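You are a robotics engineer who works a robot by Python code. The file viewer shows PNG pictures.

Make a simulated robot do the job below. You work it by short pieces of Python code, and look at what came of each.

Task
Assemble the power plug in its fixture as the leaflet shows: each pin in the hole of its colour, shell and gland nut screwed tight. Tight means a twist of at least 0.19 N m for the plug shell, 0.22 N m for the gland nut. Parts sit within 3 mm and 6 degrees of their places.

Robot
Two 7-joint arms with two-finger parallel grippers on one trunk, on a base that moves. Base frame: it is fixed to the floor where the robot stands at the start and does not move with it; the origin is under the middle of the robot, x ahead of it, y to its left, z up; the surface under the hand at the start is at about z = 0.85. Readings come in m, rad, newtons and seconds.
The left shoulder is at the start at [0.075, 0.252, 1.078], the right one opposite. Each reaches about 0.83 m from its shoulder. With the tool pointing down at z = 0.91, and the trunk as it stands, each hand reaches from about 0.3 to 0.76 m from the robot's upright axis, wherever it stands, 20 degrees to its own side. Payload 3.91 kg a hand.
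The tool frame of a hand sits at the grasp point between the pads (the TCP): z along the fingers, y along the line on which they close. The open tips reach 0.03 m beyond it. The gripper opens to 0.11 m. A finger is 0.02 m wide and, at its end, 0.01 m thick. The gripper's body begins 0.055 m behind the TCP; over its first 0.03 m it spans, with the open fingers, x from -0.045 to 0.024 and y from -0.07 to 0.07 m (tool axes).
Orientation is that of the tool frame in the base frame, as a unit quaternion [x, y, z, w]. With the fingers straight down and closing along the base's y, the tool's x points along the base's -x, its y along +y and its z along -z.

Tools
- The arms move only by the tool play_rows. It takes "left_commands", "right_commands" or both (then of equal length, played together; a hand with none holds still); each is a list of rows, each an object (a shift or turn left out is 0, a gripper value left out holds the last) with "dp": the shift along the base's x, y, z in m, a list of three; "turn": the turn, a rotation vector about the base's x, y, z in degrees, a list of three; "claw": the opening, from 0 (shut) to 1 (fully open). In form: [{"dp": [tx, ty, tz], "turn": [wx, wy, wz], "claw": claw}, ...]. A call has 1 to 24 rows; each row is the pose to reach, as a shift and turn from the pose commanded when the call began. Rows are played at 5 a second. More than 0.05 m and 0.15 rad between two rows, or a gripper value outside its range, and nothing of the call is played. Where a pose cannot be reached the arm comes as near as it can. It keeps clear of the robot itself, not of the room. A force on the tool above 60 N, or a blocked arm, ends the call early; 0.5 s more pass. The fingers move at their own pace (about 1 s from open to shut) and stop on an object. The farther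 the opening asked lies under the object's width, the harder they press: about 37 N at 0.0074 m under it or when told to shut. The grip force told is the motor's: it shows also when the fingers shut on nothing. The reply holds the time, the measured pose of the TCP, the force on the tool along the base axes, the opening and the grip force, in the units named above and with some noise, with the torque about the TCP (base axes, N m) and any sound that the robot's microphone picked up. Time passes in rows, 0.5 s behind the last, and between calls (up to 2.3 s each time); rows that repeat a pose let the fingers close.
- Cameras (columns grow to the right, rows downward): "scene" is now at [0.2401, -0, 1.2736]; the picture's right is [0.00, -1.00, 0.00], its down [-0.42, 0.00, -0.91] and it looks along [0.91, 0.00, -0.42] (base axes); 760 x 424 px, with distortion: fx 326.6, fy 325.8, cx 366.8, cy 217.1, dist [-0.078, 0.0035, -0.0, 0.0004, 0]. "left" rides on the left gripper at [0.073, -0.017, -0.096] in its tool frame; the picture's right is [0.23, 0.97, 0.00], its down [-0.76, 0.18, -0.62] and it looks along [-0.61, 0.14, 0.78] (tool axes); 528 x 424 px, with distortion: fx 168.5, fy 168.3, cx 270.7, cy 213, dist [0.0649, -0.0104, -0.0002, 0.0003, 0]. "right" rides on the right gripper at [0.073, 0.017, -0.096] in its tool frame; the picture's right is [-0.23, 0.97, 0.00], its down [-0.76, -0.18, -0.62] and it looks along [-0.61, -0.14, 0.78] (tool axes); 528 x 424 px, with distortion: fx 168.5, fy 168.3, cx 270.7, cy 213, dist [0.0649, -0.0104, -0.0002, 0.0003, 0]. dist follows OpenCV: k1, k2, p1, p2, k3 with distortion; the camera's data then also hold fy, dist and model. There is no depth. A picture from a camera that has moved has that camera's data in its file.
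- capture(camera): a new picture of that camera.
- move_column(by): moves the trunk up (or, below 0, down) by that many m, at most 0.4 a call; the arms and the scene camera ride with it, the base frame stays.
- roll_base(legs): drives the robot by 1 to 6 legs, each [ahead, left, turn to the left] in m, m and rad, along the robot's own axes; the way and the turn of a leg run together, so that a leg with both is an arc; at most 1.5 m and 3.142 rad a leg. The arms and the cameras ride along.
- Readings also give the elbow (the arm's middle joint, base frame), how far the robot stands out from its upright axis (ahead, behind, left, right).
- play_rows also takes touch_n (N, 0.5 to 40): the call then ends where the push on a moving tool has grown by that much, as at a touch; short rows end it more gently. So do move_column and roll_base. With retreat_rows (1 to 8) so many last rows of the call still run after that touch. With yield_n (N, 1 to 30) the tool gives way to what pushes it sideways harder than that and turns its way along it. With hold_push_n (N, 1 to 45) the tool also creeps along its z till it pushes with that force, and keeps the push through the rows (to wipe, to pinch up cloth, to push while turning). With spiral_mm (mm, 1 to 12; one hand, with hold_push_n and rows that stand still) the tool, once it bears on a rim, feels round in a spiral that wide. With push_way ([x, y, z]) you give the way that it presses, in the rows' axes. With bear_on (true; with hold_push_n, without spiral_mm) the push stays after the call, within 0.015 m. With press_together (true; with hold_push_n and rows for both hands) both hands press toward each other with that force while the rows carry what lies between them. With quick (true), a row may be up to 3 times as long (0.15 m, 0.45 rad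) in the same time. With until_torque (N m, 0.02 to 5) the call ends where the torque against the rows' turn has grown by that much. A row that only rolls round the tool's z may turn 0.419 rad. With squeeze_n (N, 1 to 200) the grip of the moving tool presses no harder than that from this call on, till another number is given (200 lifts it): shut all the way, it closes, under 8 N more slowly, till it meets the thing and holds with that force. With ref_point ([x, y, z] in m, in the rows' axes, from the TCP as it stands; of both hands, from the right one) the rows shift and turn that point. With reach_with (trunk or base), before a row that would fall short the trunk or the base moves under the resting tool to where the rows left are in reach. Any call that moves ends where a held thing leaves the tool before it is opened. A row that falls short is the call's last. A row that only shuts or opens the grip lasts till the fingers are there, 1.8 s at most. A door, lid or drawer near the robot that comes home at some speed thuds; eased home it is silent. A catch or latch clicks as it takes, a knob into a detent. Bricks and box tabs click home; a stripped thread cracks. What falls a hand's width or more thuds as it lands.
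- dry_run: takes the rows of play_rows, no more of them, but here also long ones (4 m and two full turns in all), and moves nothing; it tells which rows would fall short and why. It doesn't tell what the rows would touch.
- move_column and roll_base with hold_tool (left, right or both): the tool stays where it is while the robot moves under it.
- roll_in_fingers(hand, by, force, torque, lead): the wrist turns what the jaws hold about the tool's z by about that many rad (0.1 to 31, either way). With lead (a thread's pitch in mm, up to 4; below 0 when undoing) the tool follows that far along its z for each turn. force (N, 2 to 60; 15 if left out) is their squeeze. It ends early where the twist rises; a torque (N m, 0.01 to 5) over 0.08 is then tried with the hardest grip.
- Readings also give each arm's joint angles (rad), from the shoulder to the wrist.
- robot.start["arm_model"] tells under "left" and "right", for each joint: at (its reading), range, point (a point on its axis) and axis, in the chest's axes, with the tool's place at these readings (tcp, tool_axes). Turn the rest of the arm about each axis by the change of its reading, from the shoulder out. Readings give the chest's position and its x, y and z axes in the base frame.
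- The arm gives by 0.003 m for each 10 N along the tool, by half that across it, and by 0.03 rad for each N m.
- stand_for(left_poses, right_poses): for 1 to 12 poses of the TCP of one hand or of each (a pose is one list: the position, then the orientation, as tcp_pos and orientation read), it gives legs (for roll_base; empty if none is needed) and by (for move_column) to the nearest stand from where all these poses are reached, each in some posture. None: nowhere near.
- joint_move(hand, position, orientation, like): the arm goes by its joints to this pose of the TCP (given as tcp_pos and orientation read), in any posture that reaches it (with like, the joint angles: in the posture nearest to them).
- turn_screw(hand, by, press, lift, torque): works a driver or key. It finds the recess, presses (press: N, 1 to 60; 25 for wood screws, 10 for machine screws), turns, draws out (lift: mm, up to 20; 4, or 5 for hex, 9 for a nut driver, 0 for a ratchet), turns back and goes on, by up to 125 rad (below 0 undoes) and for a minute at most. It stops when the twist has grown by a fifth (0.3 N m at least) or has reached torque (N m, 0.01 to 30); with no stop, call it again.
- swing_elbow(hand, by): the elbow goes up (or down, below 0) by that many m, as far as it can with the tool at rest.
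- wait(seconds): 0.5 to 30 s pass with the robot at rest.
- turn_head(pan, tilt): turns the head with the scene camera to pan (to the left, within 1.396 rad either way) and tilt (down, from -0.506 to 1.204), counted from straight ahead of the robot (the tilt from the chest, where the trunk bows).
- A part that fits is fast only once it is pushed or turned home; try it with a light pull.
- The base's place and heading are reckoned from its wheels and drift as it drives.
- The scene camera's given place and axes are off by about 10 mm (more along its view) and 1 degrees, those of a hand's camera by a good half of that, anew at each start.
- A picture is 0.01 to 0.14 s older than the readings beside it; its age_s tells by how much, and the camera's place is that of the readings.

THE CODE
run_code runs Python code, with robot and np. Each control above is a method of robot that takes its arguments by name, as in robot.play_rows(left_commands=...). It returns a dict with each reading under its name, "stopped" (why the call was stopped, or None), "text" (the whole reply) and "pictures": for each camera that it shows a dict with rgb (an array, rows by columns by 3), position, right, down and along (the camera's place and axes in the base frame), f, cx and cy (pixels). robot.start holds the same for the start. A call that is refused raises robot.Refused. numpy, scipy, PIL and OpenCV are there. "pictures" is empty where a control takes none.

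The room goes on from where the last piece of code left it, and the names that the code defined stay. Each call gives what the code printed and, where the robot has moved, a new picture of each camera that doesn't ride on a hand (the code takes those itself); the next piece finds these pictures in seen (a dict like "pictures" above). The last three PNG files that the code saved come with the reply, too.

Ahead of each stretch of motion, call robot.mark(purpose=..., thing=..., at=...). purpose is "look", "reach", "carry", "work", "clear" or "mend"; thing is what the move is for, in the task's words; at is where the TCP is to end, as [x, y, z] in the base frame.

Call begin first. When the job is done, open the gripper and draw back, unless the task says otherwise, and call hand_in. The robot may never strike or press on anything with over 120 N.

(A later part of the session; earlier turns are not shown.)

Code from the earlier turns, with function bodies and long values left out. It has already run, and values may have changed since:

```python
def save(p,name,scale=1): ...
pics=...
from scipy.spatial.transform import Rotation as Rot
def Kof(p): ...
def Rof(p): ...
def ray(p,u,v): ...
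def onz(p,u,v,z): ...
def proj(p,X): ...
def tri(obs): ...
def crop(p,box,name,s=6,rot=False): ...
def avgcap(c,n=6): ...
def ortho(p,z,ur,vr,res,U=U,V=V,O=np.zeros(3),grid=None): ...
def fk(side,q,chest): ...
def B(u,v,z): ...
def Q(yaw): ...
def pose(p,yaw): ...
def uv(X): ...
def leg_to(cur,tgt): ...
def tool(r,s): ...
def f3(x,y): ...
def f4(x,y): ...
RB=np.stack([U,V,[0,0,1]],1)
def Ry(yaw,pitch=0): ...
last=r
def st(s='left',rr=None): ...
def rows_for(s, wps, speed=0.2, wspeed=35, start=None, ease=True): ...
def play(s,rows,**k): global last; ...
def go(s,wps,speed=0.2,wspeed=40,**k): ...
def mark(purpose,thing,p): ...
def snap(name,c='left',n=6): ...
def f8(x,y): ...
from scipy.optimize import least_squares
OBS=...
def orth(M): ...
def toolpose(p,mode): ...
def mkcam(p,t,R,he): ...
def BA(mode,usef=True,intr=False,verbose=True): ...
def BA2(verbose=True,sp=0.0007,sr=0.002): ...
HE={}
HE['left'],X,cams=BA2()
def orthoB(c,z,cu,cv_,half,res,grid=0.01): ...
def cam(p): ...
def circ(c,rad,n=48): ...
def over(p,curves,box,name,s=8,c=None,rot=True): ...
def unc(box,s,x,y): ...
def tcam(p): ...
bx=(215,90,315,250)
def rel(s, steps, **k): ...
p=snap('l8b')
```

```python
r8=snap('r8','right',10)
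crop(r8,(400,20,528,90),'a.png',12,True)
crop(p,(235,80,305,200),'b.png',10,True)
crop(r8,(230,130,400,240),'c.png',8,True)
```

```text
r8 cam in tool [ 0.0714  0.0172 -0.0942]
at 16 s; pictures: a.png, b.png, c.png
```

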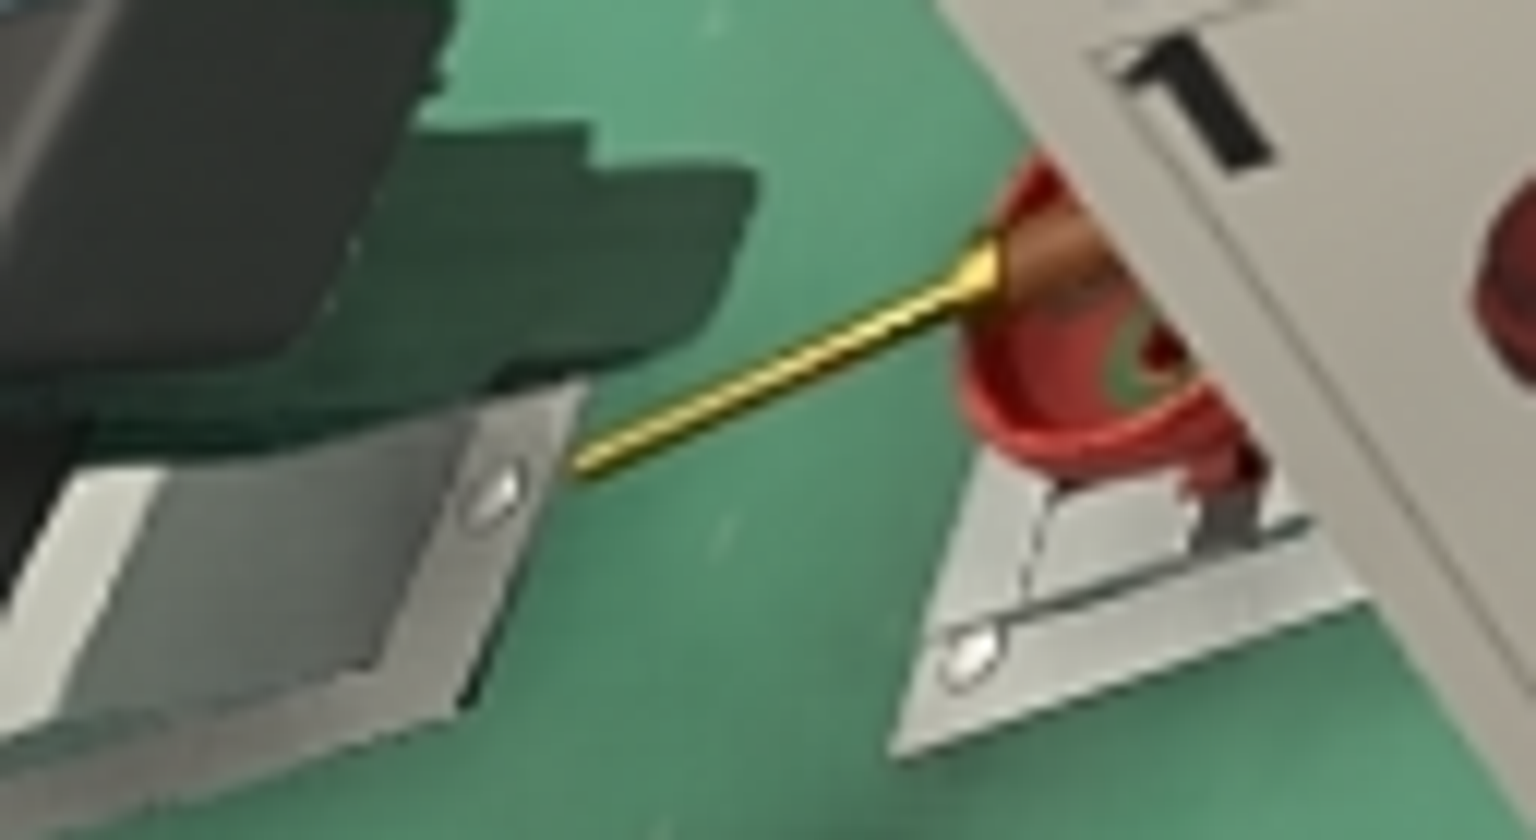

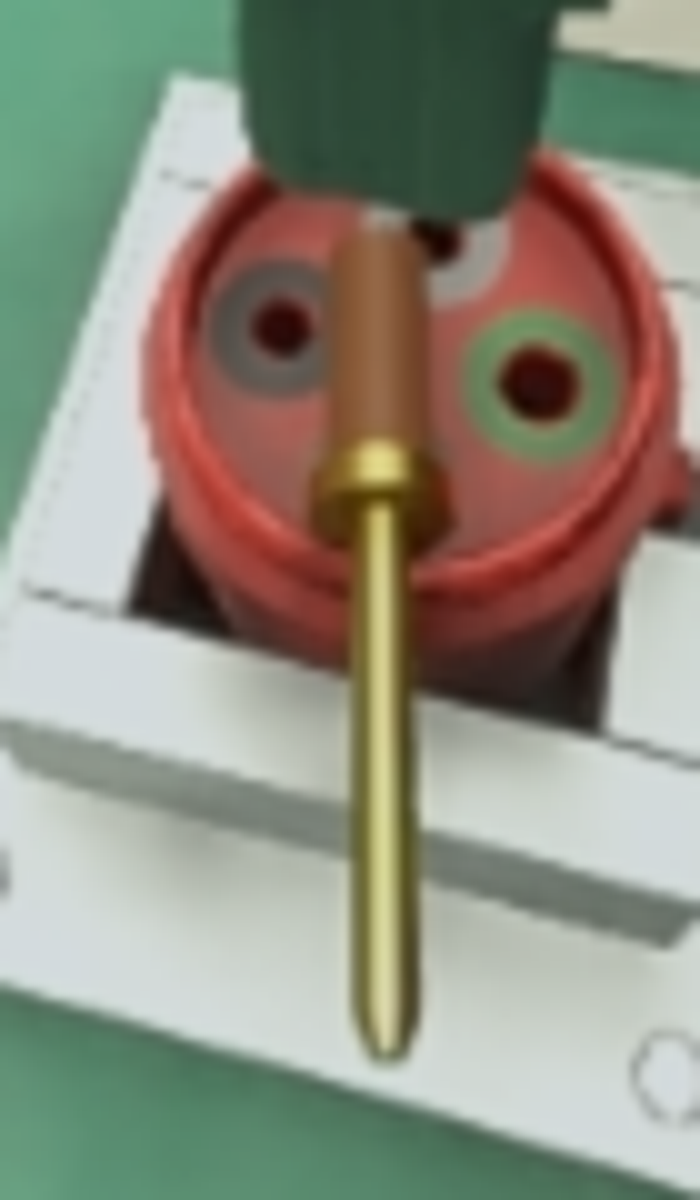

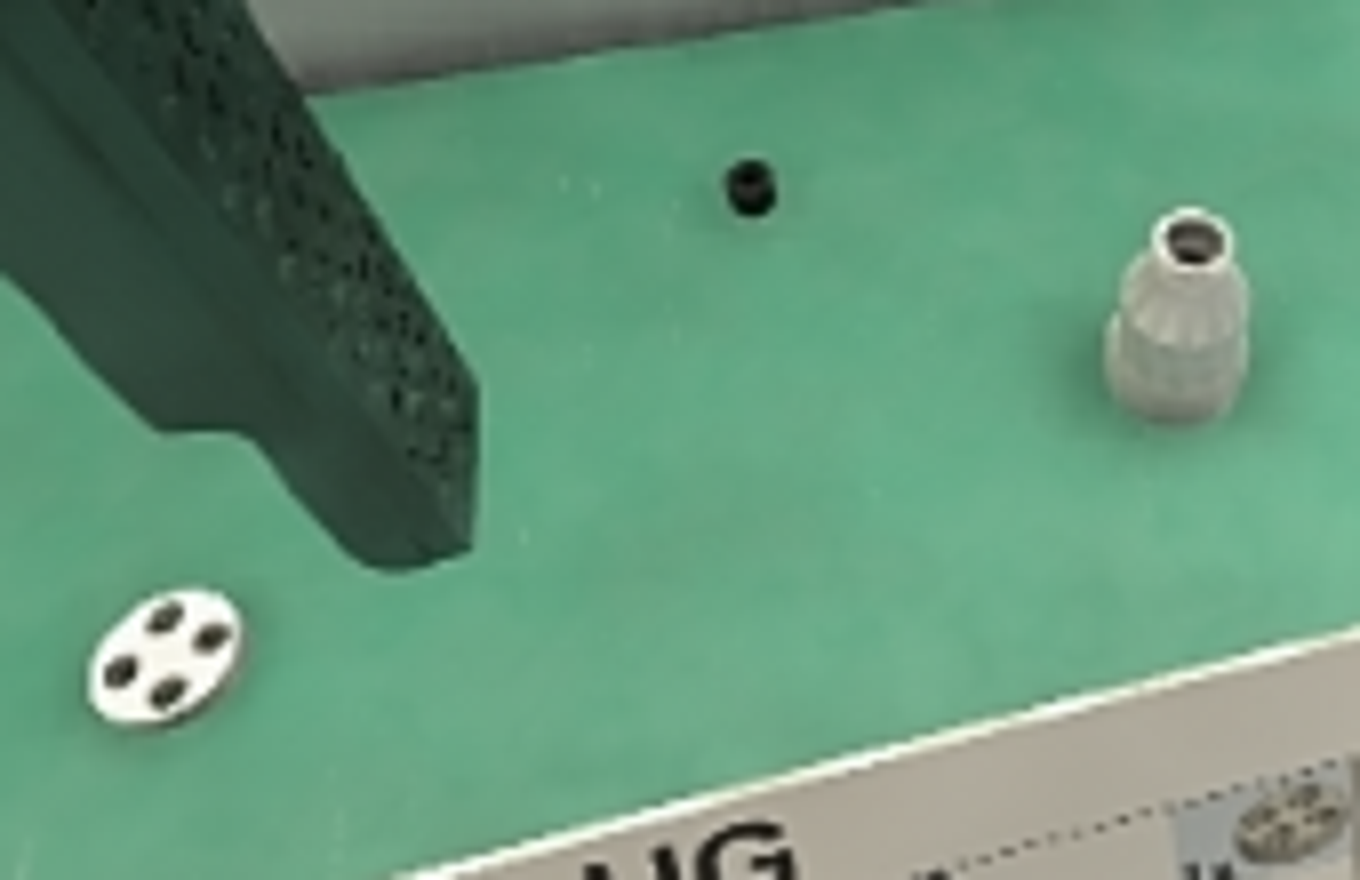

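```python
HE['right']=np.zeros(6)
def fitcam(p,obs,sp=0.001,sr=0.003,XX=None,quiet=False):
    XX=XX or X; t,R=tool(p['r'],p['cam']); ks=list(obs)
    def mk(d): return mkcam(p,t+RB@d[:3],Rot.from_rotvec(RB@d[3:]).as_matrix()@R,HE[p['cam']])
    f=lambda d: np.r_[(proj(mk(d),[RB@XX[k] for k in ks])-[obs[k] for k in ks]).ravel()/0.25,d/([sp]*3+[sr]*3)]
    s=least_squares(f,np.zeros(6),x_scale='jac'); c=mk(s.x); c['tcp']=uv(t)+s.x[:3]; c['Rt']=Rot.from_rotvec(RB@s.x[3:]).as_matrix()@R
    if not quiet: print('fit d',s.x,'res px',(s.fun[:-6]*.25).round(1),'true tcp',c['tcp'])
    return c
bl=(235,80,305,200); ba=(0,60,528,424); br=(400,20,528,90); bc=(230,130,400,240)
o8={'hK':unc(bl,10,283,326),'hGn':unc(bl,10,539,384),'sFL':unc(ba,3,870,995),'sBL':unc(ba,3,661,934),'fBL':unc(ba,3,630,954),'fFL':unc(ba,3,896,1034),'disc':unc(ba,3,466,692)}
c8=fitcam(p,o8)
or8={'rBR':unc(br,12,588,375),'rS':unc(br,12,492,494),'rFR':unc(br,12,455,712),'fFL':unc(br,12,888,762),'sFL':unc(br,12,970,655),'disc':unc(bc,8,165,655),'hGn':unc(br,12,1166,350)}
cr8=fitcam(r8,or8,0.01,0.02)
tip=tri([(c8,*unc(bl,10,385,1055)),(cr8,*unc(br,12,570,472))]); col=tri([(c8,*unc(bl,10,380,500)),(cr8,*unc(br,12,985,280))])
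print(uv(tip[0]),tip[1],uv(col[0]),col[1],np.linalg.norm(tip[0]-col[0]))
print('sleeve end',uv(onz(c8,*unc(bl,10,380,226),0.9157+0.0105)))
print('seal',uv(tri([(c8,*unc(ba,3,440,433)),(cr8,*unc(bc,8,751,187)),(cams['l2'],*f3(1067,245))])[0]))
print('shell top',[uv(tri([(cr8,*unc(bc,8,1194,241)),(cams['l2'],*f3(1358,340))])[0])])
print('leafTL',uv(tri([(cr8,*unc((380,0,528,130),6,430,183)),(cams['l2'],*f3(987,409))])[0]))
```

```text
fit d [-0.0002  0.0004  0.0004  0.0012 -0.0016 -0.0034] res px [-0.1 -0.1  0.   0.3 -0.2 -0.1 -0.3 -0.7  0.5 -0.1  0.3  0.4 -0.3  0.4] true tcp [0.6189 0.0828 1.0285]
fit d [-0.0048 -0.0012  0.0053 -0.0028  0.0017 -0.0206] res px [-2.4  6.5  1.3 -2.3  0.5 -2.2 -0.7 -0.3  0.1 -0.6  2.  -1.1 -0.3  0.2] true tcp [ 0.6123 -0.2629  1.2988]
[0.6099 0.1345 0.9379] [array([1.2, 0.6]), array([ 0.4, -0.8])] [0.6197 0.0893 0.9296] [array([0.6, 0.2]), array([ 0.1, -0.4])] 0.047009104825651016
sleeve end [0.626  0.0573 0.9262]
seal [ 1.0092 -0.2145  0.8535]
shell top [array([ 0.8669, -0.4037,  0.9282])]
leafTL [ 0.6269 -0.0202  1.1163]
at 16 s; pictures: none, as the robot has not moved
```

```python
or8.pop('rBR',None); cr8=fitcam(r8,or8,0.01,0.02)
tip=tri([(c8,*unc(bl,10,385,1052)),(cr8,*unc(br,12,570,472))]); col=tri([(c8,*unc(bl,10,380,500)),(cr8,*unc(br,12,985,280))])
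print(uv(tip[0]),tip[1],uv(col[0]),col[1],np.linalg.norm(tip[0]-col[0]))
print('seal',uv(tri([(c8,*unc(ba,3,440,433)),(cr8,*unc(bc,8,751,187)),(cams['l2'],*f3(1067,245))])[0]))
print('shell top',[uv(tri([(cr8,*unc(bc,8,1194,241)),(cams['l2'],*f3(1358,340))])[0])])
print('leafTL',uv(tri([(cr8,*unc((380,0,528,130),6,430,183)),(cams['l2'],*f3(987,409))])[0]))
C0=(X['hB']+X['hK']+X['hGy']+X['hGn'])/4; print(C0)
def ring(c,a,rad,n=40):
    a=a/np.linalg.norm(a); e1=np.cross(a,[0.3,0.1,0.9]); e1/=np.linalg.norm(e1); e2=np.cross(a,e1)
    return np.array([RB@(c+rad*(np.cos(x)*e1+np.sin(x)*e2)) for x in np.linspace(0,2*np.pi,n)])
def pinmodel(c,a,L=0.047):  # c: collar's underside centre, a: toward tip
    a=a/np.linalg.norm(a)
    return [ring(c-0.033*a,a,0.0055),ring(c-0.004*a,a,0.008),ring(c,a,0.008),ring(c+(L-0.005)*a,a,0.003),ring(c+L*a,a,0.0016)]
cc=uv(col[0]); a=uv(tip[0])-cc; a/=np.linalg.norm(a); print(a)
rim=[circ([*C0[:2],0.9237],0.0255,80),circ([*C0[:2],0.9237],0.0285,80),circ([*C0[:2],0.9157],0.0315,80)]
over(p,rim+pinmodel(cc+0.002*a,a),bl,'a.png',10,c8)
over(pics['l5'],rim,(220,225,280,285),'b.png',14,cams['l5'])
over(pics['l3'],rim,(185,120,255,190),'c.png',12,cams['l3'])
```

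```text
fit d [ 0.0049 -0.001  -0.0041  0.0067  0.0032  0.0047] res px [ 0.2 -0.  -0.1 -0.1 -0.4  0.2  0.3 -0.1 -0.2 -0.1  0.1  0. ] true tcp [ 0.622  -0.2627  1.2894]
[0.6092 0.1343 0.9365] [array([0.4, 0.2]), array([ 0.1, -0.2])] [0.6195 0.0891 0.929 ] [array([0.3, 0.1]), array([ 0.1, -0.2])] 0.04696059848552905
seal [ 0.9979 -0.2045  0.8639]
shell top [array([ 0.854 , -0.3837,  0.9483])]
leafTL [ 0.6288 -0.0212  1.113 ]
[0.6201 0.0674 0.9157]
[-0.2177  0.9628  0.16  ]
at 16 s; pictures: a.png, b.png, c.png
```

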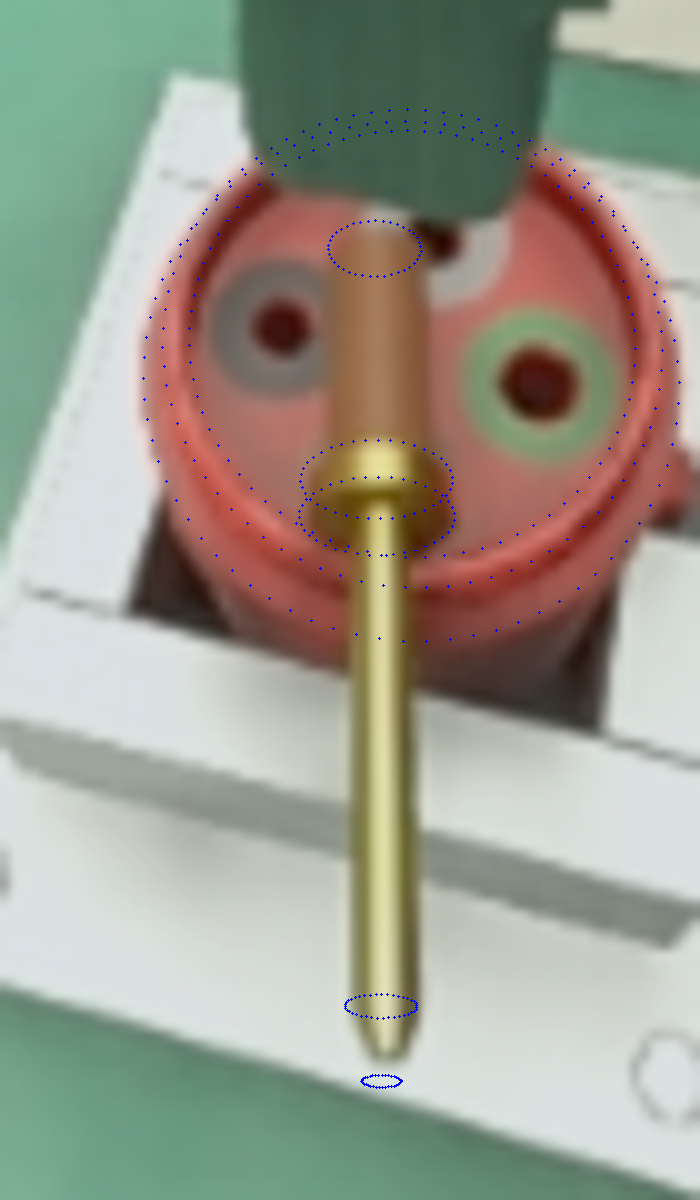

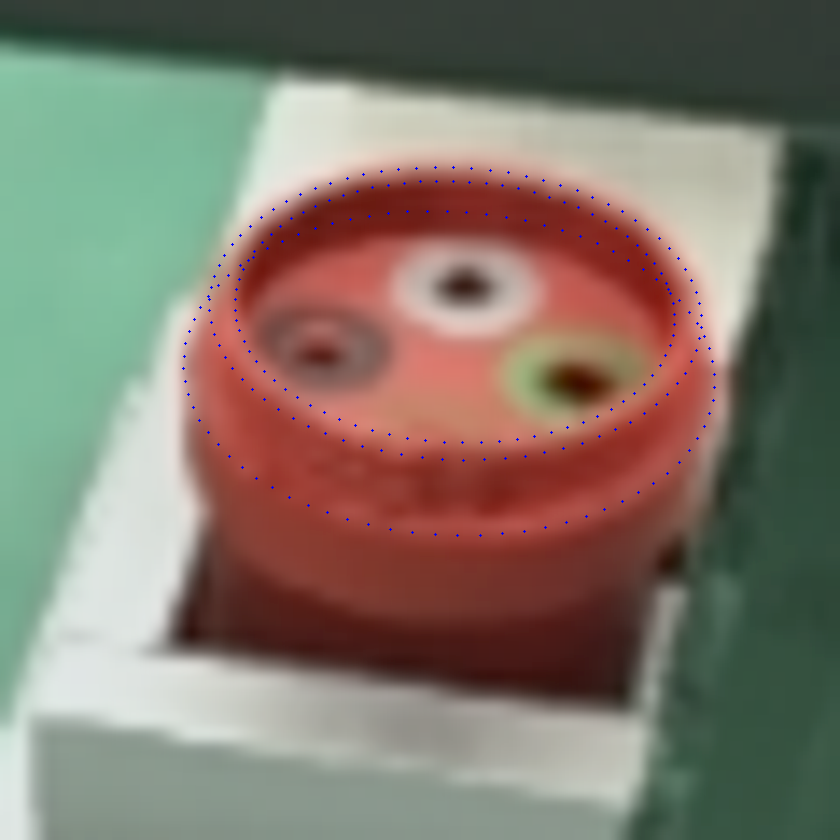

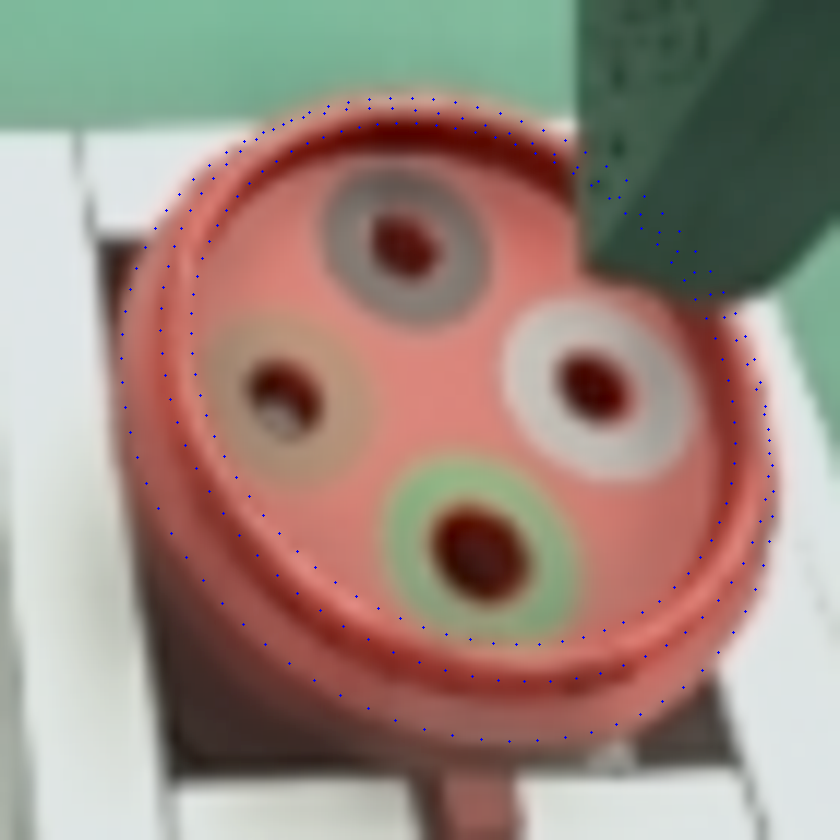

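```python
mark('mend','brown pin',(0.6238,0.0701,0.9465))
go('left',[((0.6238,0.0699,0.995),Ry(-76.8),0.15),((0.6238,0.0699,0.966),Ry(-76.8),0.15)],speed=0.06)
p=snap('l9'); c=cam(p)
ap=np.array([-0.229*0.983,0.973*0.983,0.182]); cp=np.array([0.6189,0.0905,0.9275])
rim=[circ([*C0[:2],0.9247],0.026,80),circ([*C0[:2],0.9247],0.0285,80)]
b9=(215,110,315,240)
over(p,rim+pinmodel(cp,ap,0.0455)+[circ(X[k],0.0038) for k in('hK','hGy','hGn')],b9,'a.png',9)
crop(avgcap('right'),(380,0,528,130),'c.png',6,True)
```

```text
t=17.1 left uvz [0.6251 0.0681 0.9667] ypr [-76.95   0.25   0.05] F [ 0.  -0.1 -0.2] T [ 0.    0.01 -0.01] w 0.0164 g 0.2 stop None
   q [1.951, 0.689, -1.649, 2.138, 1.522, -1.508, 0.105] elbow [0.556 0.37  1.176] chest [ 0.2626 -0.0723  1.1894] {"left joints allow a turn about the tool's z of": [2.967, -2.793]}
l9 cam in tool [ 0.0741 -0.0192 -0.0943]
at 17 s; pictures: scene, a.png, c.png
```

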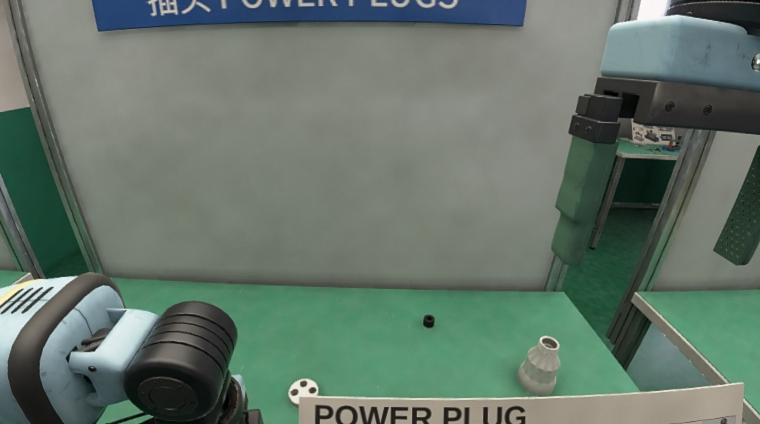

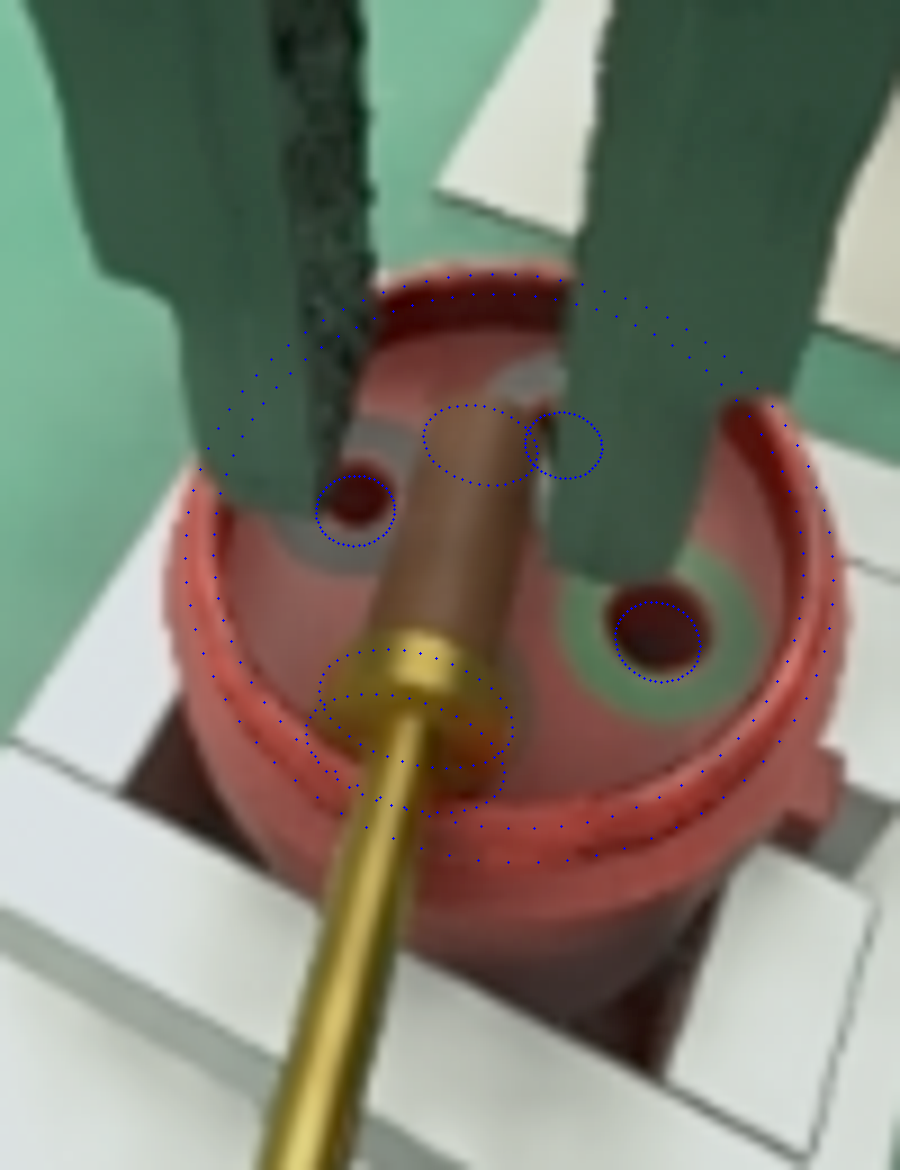

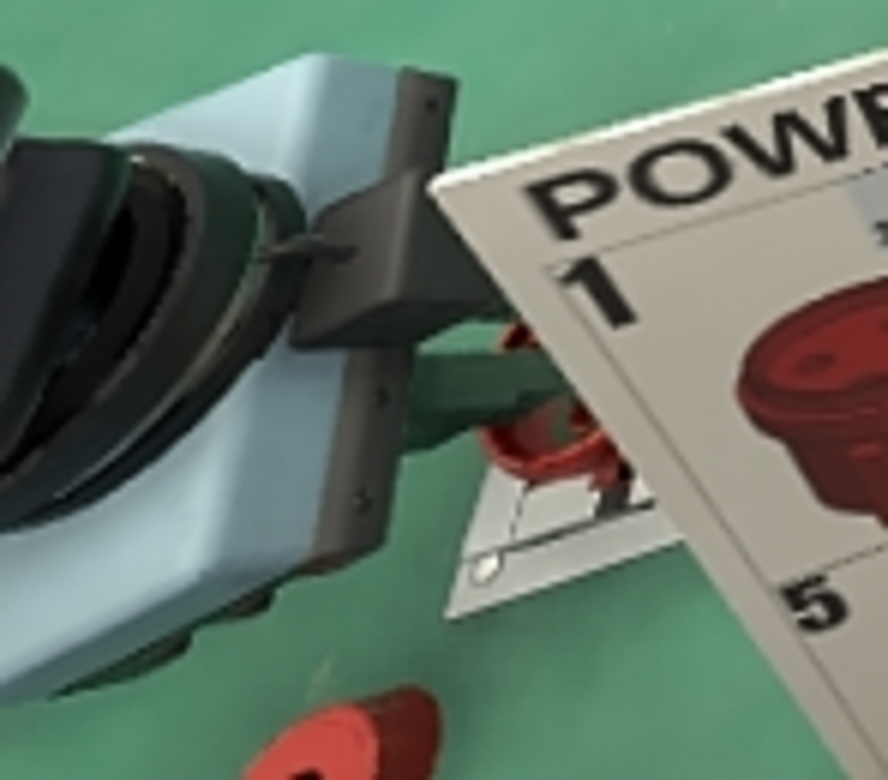

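```python
c9=fitcam(p,{'hK':unc(b9,9,355,495),'hGn':unc(b9,9,657,626)})
def tipsfoot(c,w,dz):
    out=[]
    for sy in(1,-1):
        pts=[[x,sy*(w/2+y),0.03+dz] for x in np.linspace(-0.01,0.01,11) for y in (0,0.01)]+[[x,sy*(w/2+y),0.03+dz] for x in(-0.01,0.01) for y in np.linspace(0,0.01,6)]
        out.append(RB@c['tcp']+np.array(pts)@c['Rt'].T)
    return out
over(p,rim+pinmodel(cp,ap,0.0455)+tipsfoot(c9,0.0164,0)+tipsfoot(c9,0.0164,0.014),b9,'a.png',9,c9)
print(c9['Rt'].T@RB@(cp-0.0214*ap-c9['tcp']))
```

```text
fit d [-0.0005  0.001  -0.0008  0.0005  0.0004  0.0002] res px [-0.  -0.1  0.   0. ] true tcp [0.6245 0.0691 0.9659]
[ 0.0008 -0.0006  0.0423]
at 17 s; pictures: a.png
```

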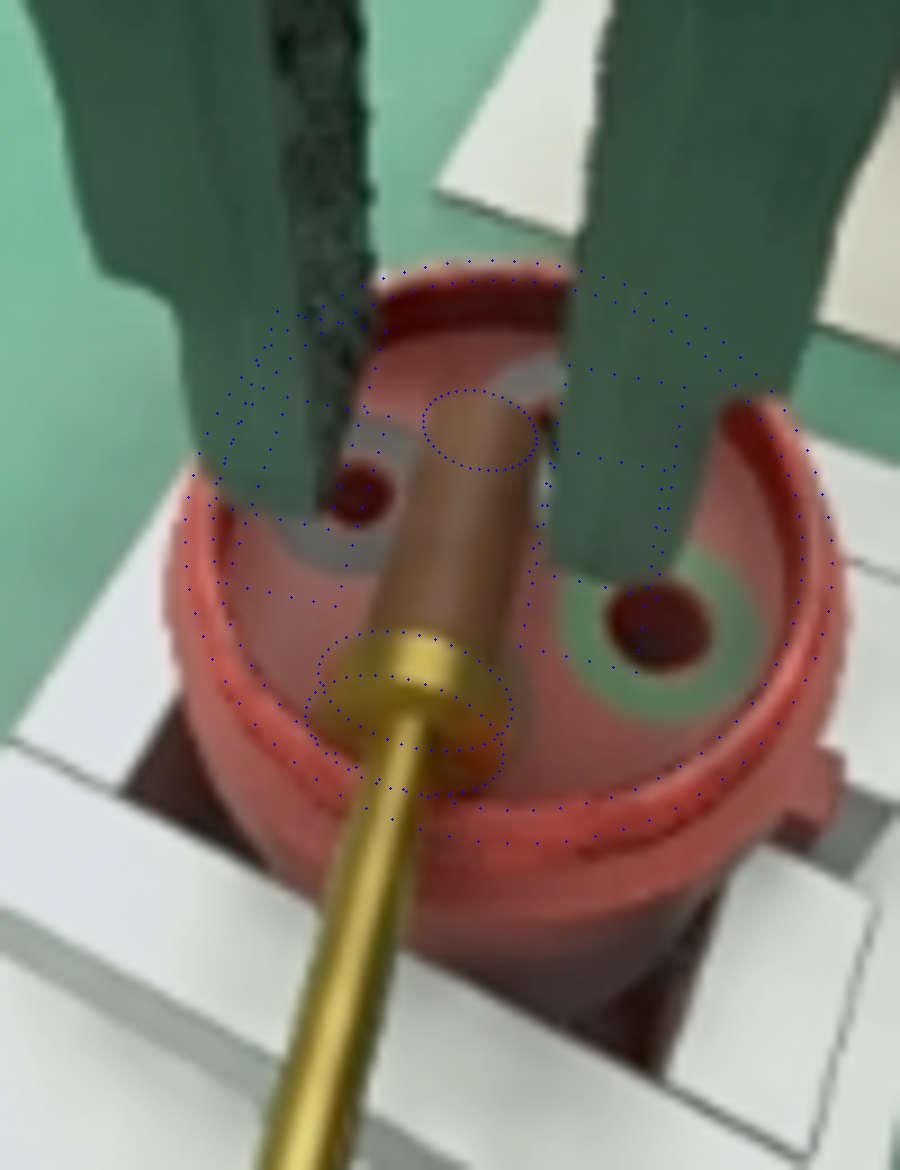

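```python
rel('left',[(-0.0009,0.0003,-z) for z in (0.004,0.008,0.012,0.015,0.017,0.0185,0.0195,0.0205,0.0215,0.0225)],touch_n=3)
p=snap('l10'); over(p,[],b9,'a.png',9)
```

```text
t=19.8 left uvz [0.6217 0.0689 0.944 ] ypr [-76.95   0.25   0.05] F [-0.3  0.1  0.4] T [0.01 0.04 0.  ] w 0.0164 g 0.0 stop stopped in row 10 (left hand): the force on the tool changed by as much as was asked; the commanded pose now lies on the row's line, as far along as the tool got
   q [1.922, 0.688, -1.686, 2.135, 1.473, -1.473, 0.108] elbow [0.556 0.369 1.171] chest [ 0.2616 -0.072   1.1895] {"left joints allow a turn about the tool's z of": [2.967, -2.793], 'stopped in row 10 (left hand)': "the force on the tool changed by as much as was asked; the commanded pose now lies on the row's line, as far along as the tool got"}
l10 cam in tool [ 0.0734 -0.0178 -0.0967]
at 20 s; pictures: scene, a.png
```

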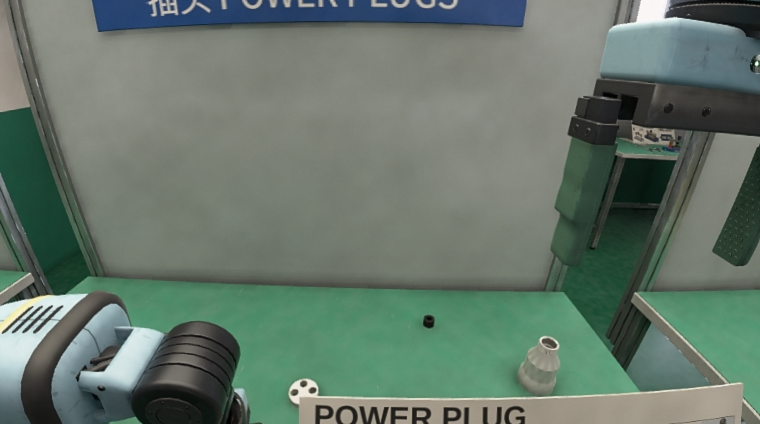

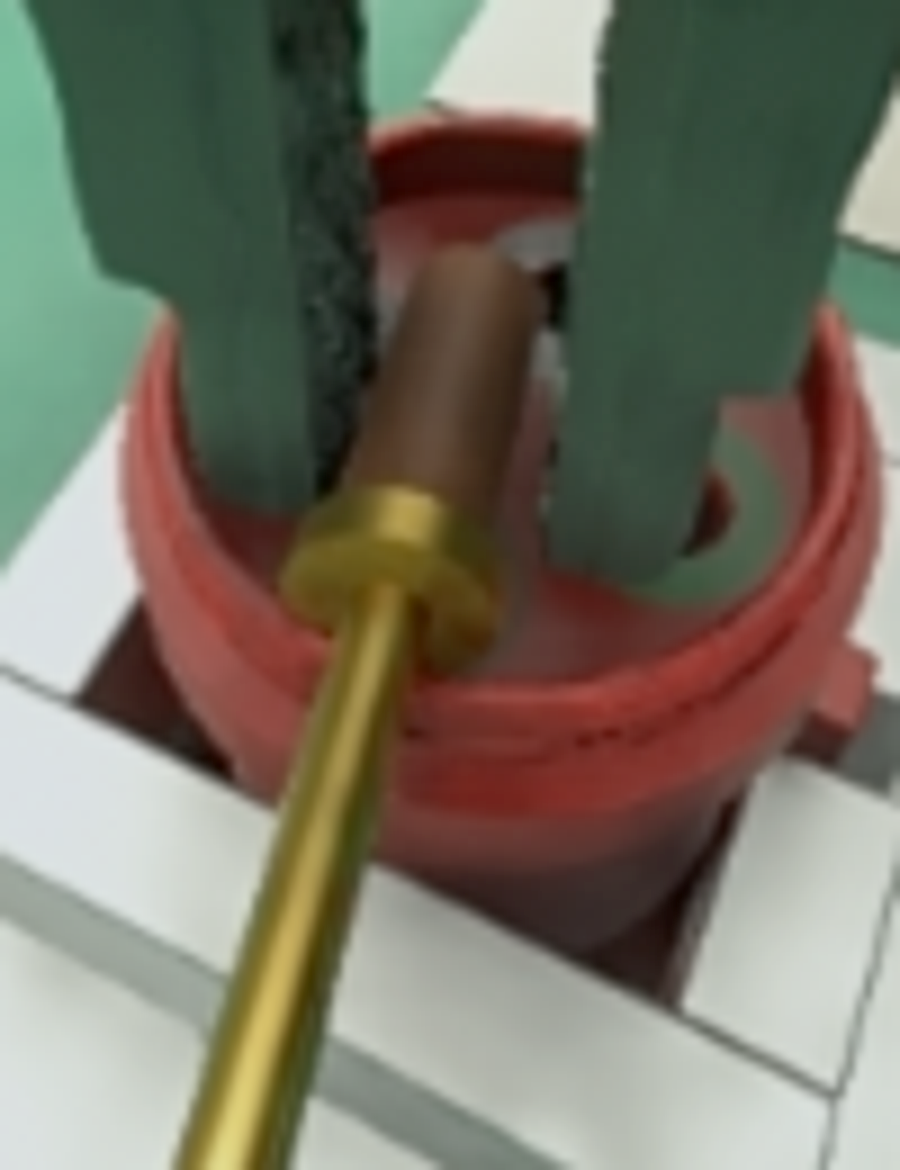

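```python
rel('left',[(0.001,0.0002,0.0004,0,0.145),(0.001,0.0002,0.0004,0,0),(0.001,0.0002,0.0004,0,0)],squeeze_n=15)
p=snap('l11'); over(p,[],b9,'a.png',7)
rel('left',[(0,0,0.002),(0,0,0.004)])
p=snap('l12'); over(p,[],b9,'b.png',7)
```

```text
t=20.8 left uvz [0.6232 0.0697 0.9446] ypr [-76.7    0.25   0.05] F [ 0.1  0.  -0.4] T [0.05 0.01 0.  ] w 0.0106 g 16.2 stop None
   q [1.92, 0.688, -1.684, 2.131, 1.475, -1.473, 0.112] elbow [0.556 0.369 1.171] chest [ 0.2616 -0.072   1.1895] {'left_mean force': [0.06, 0.14, -0.03], 'right_mean force': [0.19, -0.14, -0.3], "left joints allow a turn about the tool's z of": [2.967, -2.967]}
l11 cam in tool [ 0.072  -0.0162 -0.0953]
t=21.5 left uvz [0.624  0.0698 0.9503] ypr [-76.63   0.25   0.05] F [-0.6  0.3 -0.3] T [-0.04  0.01 -0.01] w 0.0106 g 16.6 stop None
   q [1.925, 0.689, -1.679, 2.133, 1.482, -1.478, 0.112] elbow [0.559 0.367 1.172] chest [ 0.2616 -0.072   1.1895] {"left joints allow a turn about the tool's z of": [2.967, -2.793]}
l12 cam in tool [ 0.0728 -0.0182 -0.0935]
at 22 s; pictures: scene, a.png, b.png
```

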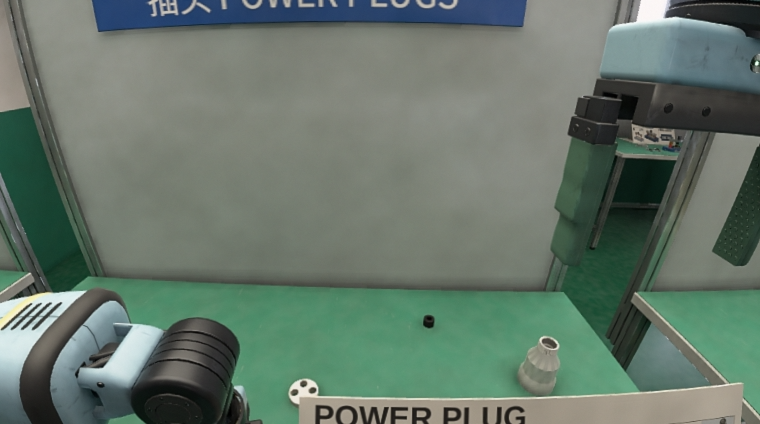

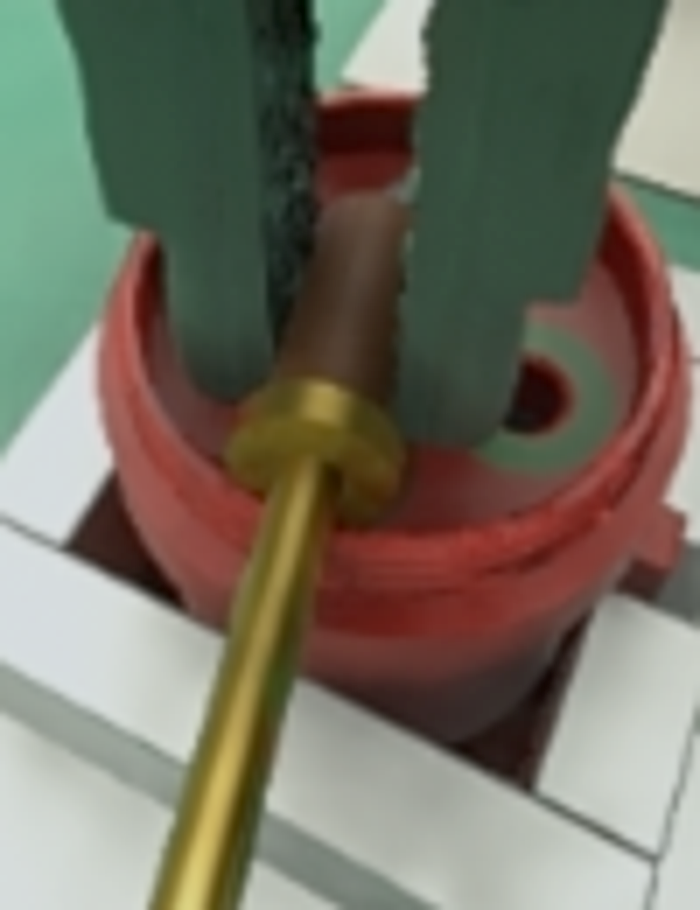

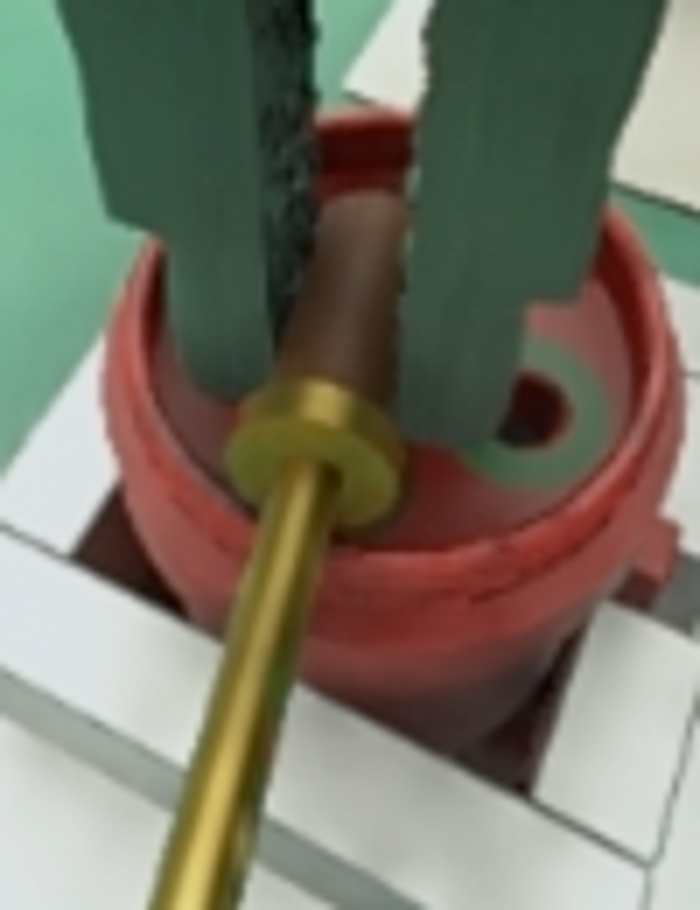

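```python
EST={'left':(B(0.6243,0.0696,0.9492),Ry(-76.8)),'right':tool(last,'right')}
def play(s,rows,**k):
    global last
    last=robot.play_rows(**{s+'_commands':rows},**k); st(s)
    if last['stopped'] or 'hold_push_n' in k or 'yield_n' in k:
        t,R=tool(last,s); t0,R0=EST[s]
        if last['stopped'] and "row's line" in last['stopped']:
            L=np.vstack([[0,0,0]]+[x.get('dp',[0,0,0]) for x in rows]); W=np.vstack([[0,0,0]]+[x.get('turn',[0,0,0]) for x in rows])
            ii=np.linspace(0,len(rows),2000); LL=np.stack([np.interp(ii,np.arange(len(L)),L[:,j]) for j in range(3)],1); i=np.argmin(np.linalg.norm(t0+LL-t,axis=1))
            EST[s]=(t0+LL[i],Rot.from_rotvec([np.interp(ii[i],np.arange(len(L)),W[:,j]) for j in range(3)],degrees=True).as_matrix()@R0)
        else: EST[s]=(t,R)
    else:
        EST[s]=(EST[s][0]+np.array(rows[-1].get('dp',[0,0,0])),Rot.from_rotvec(rows[-1].get('turn',[0,0,0]),degrees=True).as_matrix()@EST[s][1])
    print('   est',uv(EST[s][0]),Rot.from_matrix(RB.T@EST[s][1]@np.diag([-1.,1,-1])).as_euler('ZYX',degrees=True).round(2))
    return last
def go(s,wps,speed=0.2,wspeed=40,**k): return play(s,rows_for(s,wps,speed,wspeed,start=EST[s]),**k)
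def dry(s,wps):
    t0,R0=EST[s]
    rows=[{'dp':[float(x) for x in B(*w[0])-t0],'turn':[float(x) for x in Rot.from_matrix(w[1]@R0.T).as_rotvec(degrees=True)]} for w in wps]
    print(robot.dry_run(**{s+'_commands':rows})['text'])
def tcp_for(pt,R,local): return np.array(pt)-RB.T@R@np.array(local)
_snap=snap
def snap(name,c='left',n=6):
    p=avgcap(c,n); p['r']={k:v for k,v in last.items() if k not in('pictures','text')}; p['cam']=c; pics[name]=p
    if c!='scene':
        p['read']=tool(last,c); p['r'][c+'_tcp_pos']=EST[c][0].copy(); p['r'][c+'_orientation']=Rot.from_matrix(EST[c][1]).as_quat()
    return p
print(RB.T@Ry(-95,42)[:,2])
Rg=Ry(-95,42); Tg=tcp_for((0.627,0.219,0.905),Rg,(0,0,0.03)); print(Tg)
Rf=Ry(-135,-57); Tf=tcp_for((0.620,0.083,0.937),Rf,(0,0,0.022)); print(Tf)
dry('left',[((0.627,0.215,0.96),Ry(-95)),((0.627,0.215,0.935),Ry(-95)),(Tg,Rg),(Tg+[0,0,0.08],Rg),((0.65,0.18,1.05),Ry(-110)),(Tf+[0,0,0.07],Rf),(Tf,Rf)])
```

```text
[-0.0583 -0.6666 -0.7431]
[0.6287 0.239  0.9273]
[0.607 0.07  0.949]
every row is in reach
at 22 s; pictures: scene
```

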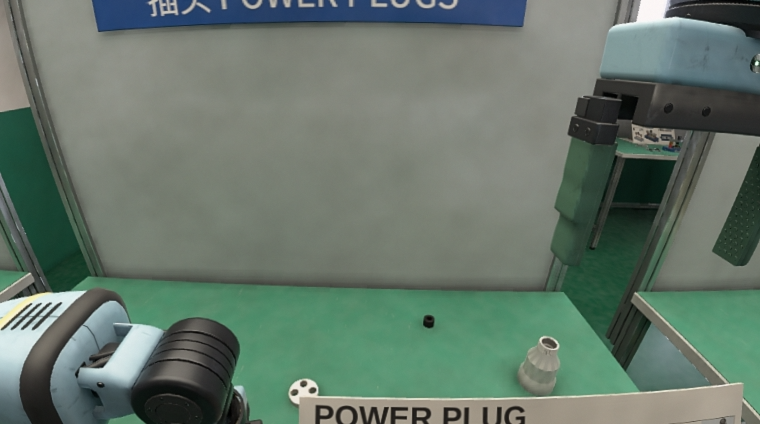

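```python
for al in (42,50):
    Rg=Ry(-95,-al); Tg=tcp_for((0.627,0.219,0.905),Rg,(0,0,0.03)); print(Tg, tcp_for(Tg,Rg,(0,0,0.19)))
    Rf=Ry(-135,99-al); Tf=tcp_for((0.620,0.083,0.937),Rf,(0,0,0.022)); print(Tf)
    dry('left',[((0.627,0.215,0.96),Ry(-95)),((0.627,0.215,0.935),Ry(-95)),(Tg,Rg),(Tg+[0,0,0.08],Rg),((0.65,0.18,1.05),Ry(-110)),(Tf+[0,0,0.07],Rf),(Tf,Rf)])
```

```text
[0.6253 0.199  0.9273] [0.6142 0.0724 1.0685]
[0.633 0.096 0.949]
every row is in reach
[0.625  0.1961 0.9243] [0.6123 0.0511 1.0464]
[0.6317 0.0947 0.9514]
every row is in reach
at 22 s; pictures: scene
```

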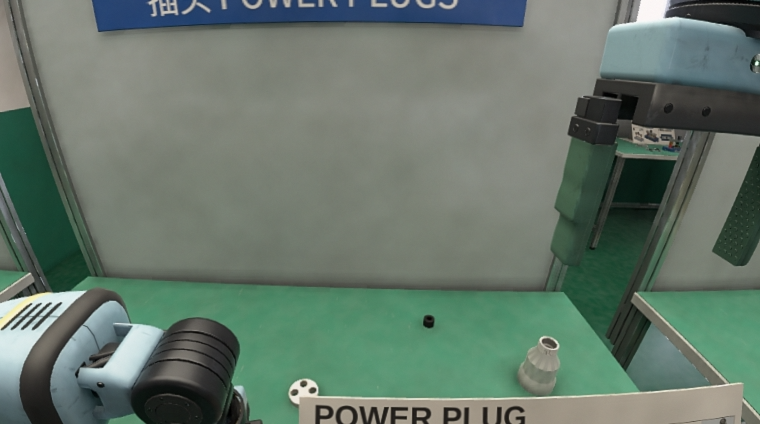

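```python
mark('mend','brown pin',(0.627,0.2155,0.936))
go('left',[((0.6243,0.0705,0.968),Ry(-77),None),((0.626,0.14,0.972),Ry(-87),None),((0.627,0.205,0.957),Ry(-95),None),((0.627,0.2155,0.944),Ry(-95),None)],speed=0.1)
p=snap('l13'); b13=(205,30,345,230)
def line(a,b,n=30): return np.array([RB@(np.array(a)+(np.array(b)-a)*t) for t in np.linspace(0,1,n)])
rackl=[line(X['tBR'],X['tFR']),line(X['tFR'],X['tFL'],90),line(X['tBR'],X['tBR']+X['tFL']-X['tFR'],90)]
over(p,rackl+[circ(X['pGy'],0.0055)],b13,'a.png',6)
```

```text
t=23.9 left uvz [0.6249 0.2166 0.9447] ypr [-95.03   0.4    0.22] F [-0.4 -0.1 -0.8] T [ 0.02 -0.01  0.05] w 0.0106 g 17.2 stop None
   q [1.92, 1.126, -1.693, 2.182, 1.464, -1.459, -0.593] elbow [0.45  0.468 1.173] chest [ 0.2615 -0.072   1.19  ] {"left joints allow a turn about the tool's z of": [2.269, -3.491]}
   est [0.627  0.2155 0.944 ] [-95.   0.   0.]
at 24 s; pictures: scene, a.png
```

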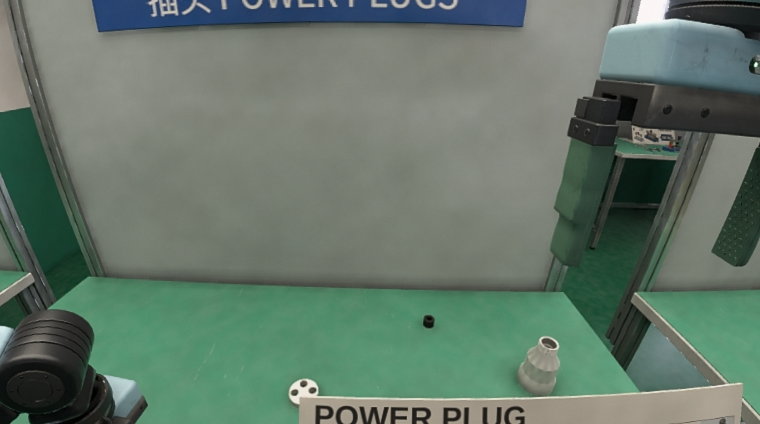

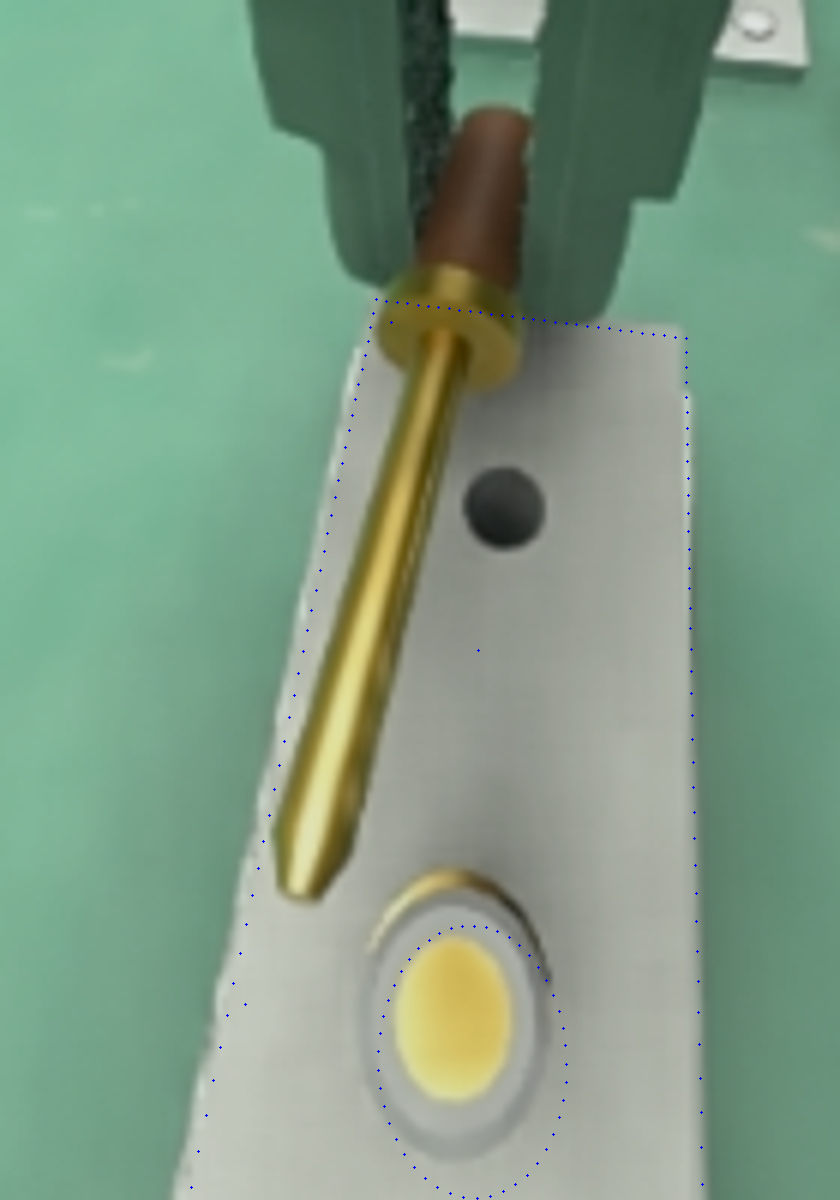

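```python
X['rH']=np.array([0.620,0.2465,0.9062])
c=fitcam(p,{'pGy':unc(b13,6,454,1018),'tFR':unc(b13,6,684,327),'rH':unc(b13,6,504,508),'sFL':unc(b13,6,756,20)})
def setest(s,c): EST[s]=(RB@c['tcp'],EST[s][1])
setest('left',c); dv=0.2158-c['tcp'][1]
rel('left',[(0,dv,-z) for z in (0.003,0.006,0.008,0.009,0.010,0.011,0.012)],touch_n=3)
if last['stopped']:
    rel('left',[(0,0,0.0003,0,0.135)])
p=snap('l14'); over(p,rackl+[circ(X['pGy'],0.0055)],b13,'a.png',6)
```

```text
fit d [-0.0009  0.0013 -0.0005  0.0019 -0.0038  0.0038] res px [-0.3 -0.2  0.6  0.1 -0.   0.4 -0.2 -0.3] true tcp [0.6261 0.2168 0.9435]
t=25.5 left uvz [0.6263 0.2152 0.935 ] ypr [-94.87  -0.01   0.26] F [0.2 1.  0.4] T [-0.01 -0.   -0.04] w 0.0106 g 16.3 stop stopped in row 6 (left hand): the force on the tool changed by as much as was asked; the commanded pose now lies on the row's line, as far along as the tool got
   q [1.901, 1.121, -1.696, 2.176, 1.449, -1.44, -0.592] elbow [0.452 0.466 1.17 ] chest [ 0.2614 -0.0719  1.19  ] {"left joints allow a turn about the tool's z of": [2.269, -3.491], 'stopped in row 6 (left hand)': "the force on the tool changed by as much as was asked; the commanded pose now lies on the row's line, as far along as the tool got"}
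   est [0.6261 0.2158 0.935 ] [-95.   0.   0.]
t=26.1 left uvz [0.6263 0.2152 0.9351] ypr [-94.87  -0.01   0.26] F [0.  0.1 0.4] T [ 0.03 -0.02 -0.03] w 0.0147 g 0.1 stop None
   q [1.899, 1.121, -1.696, 2.176, 1.449, -1.44, -0.592] elbow [0.452 0.466 1.17 ] chest [ 0.2614 -0.072   1.19  ] {"left joints allow a turn about the tool's z of": [2.269, -3.491]}
   est [0.6261 0.2158 0.9353] [-95.   0.   0.]
at 26 s; pictures: scene, a.png
```

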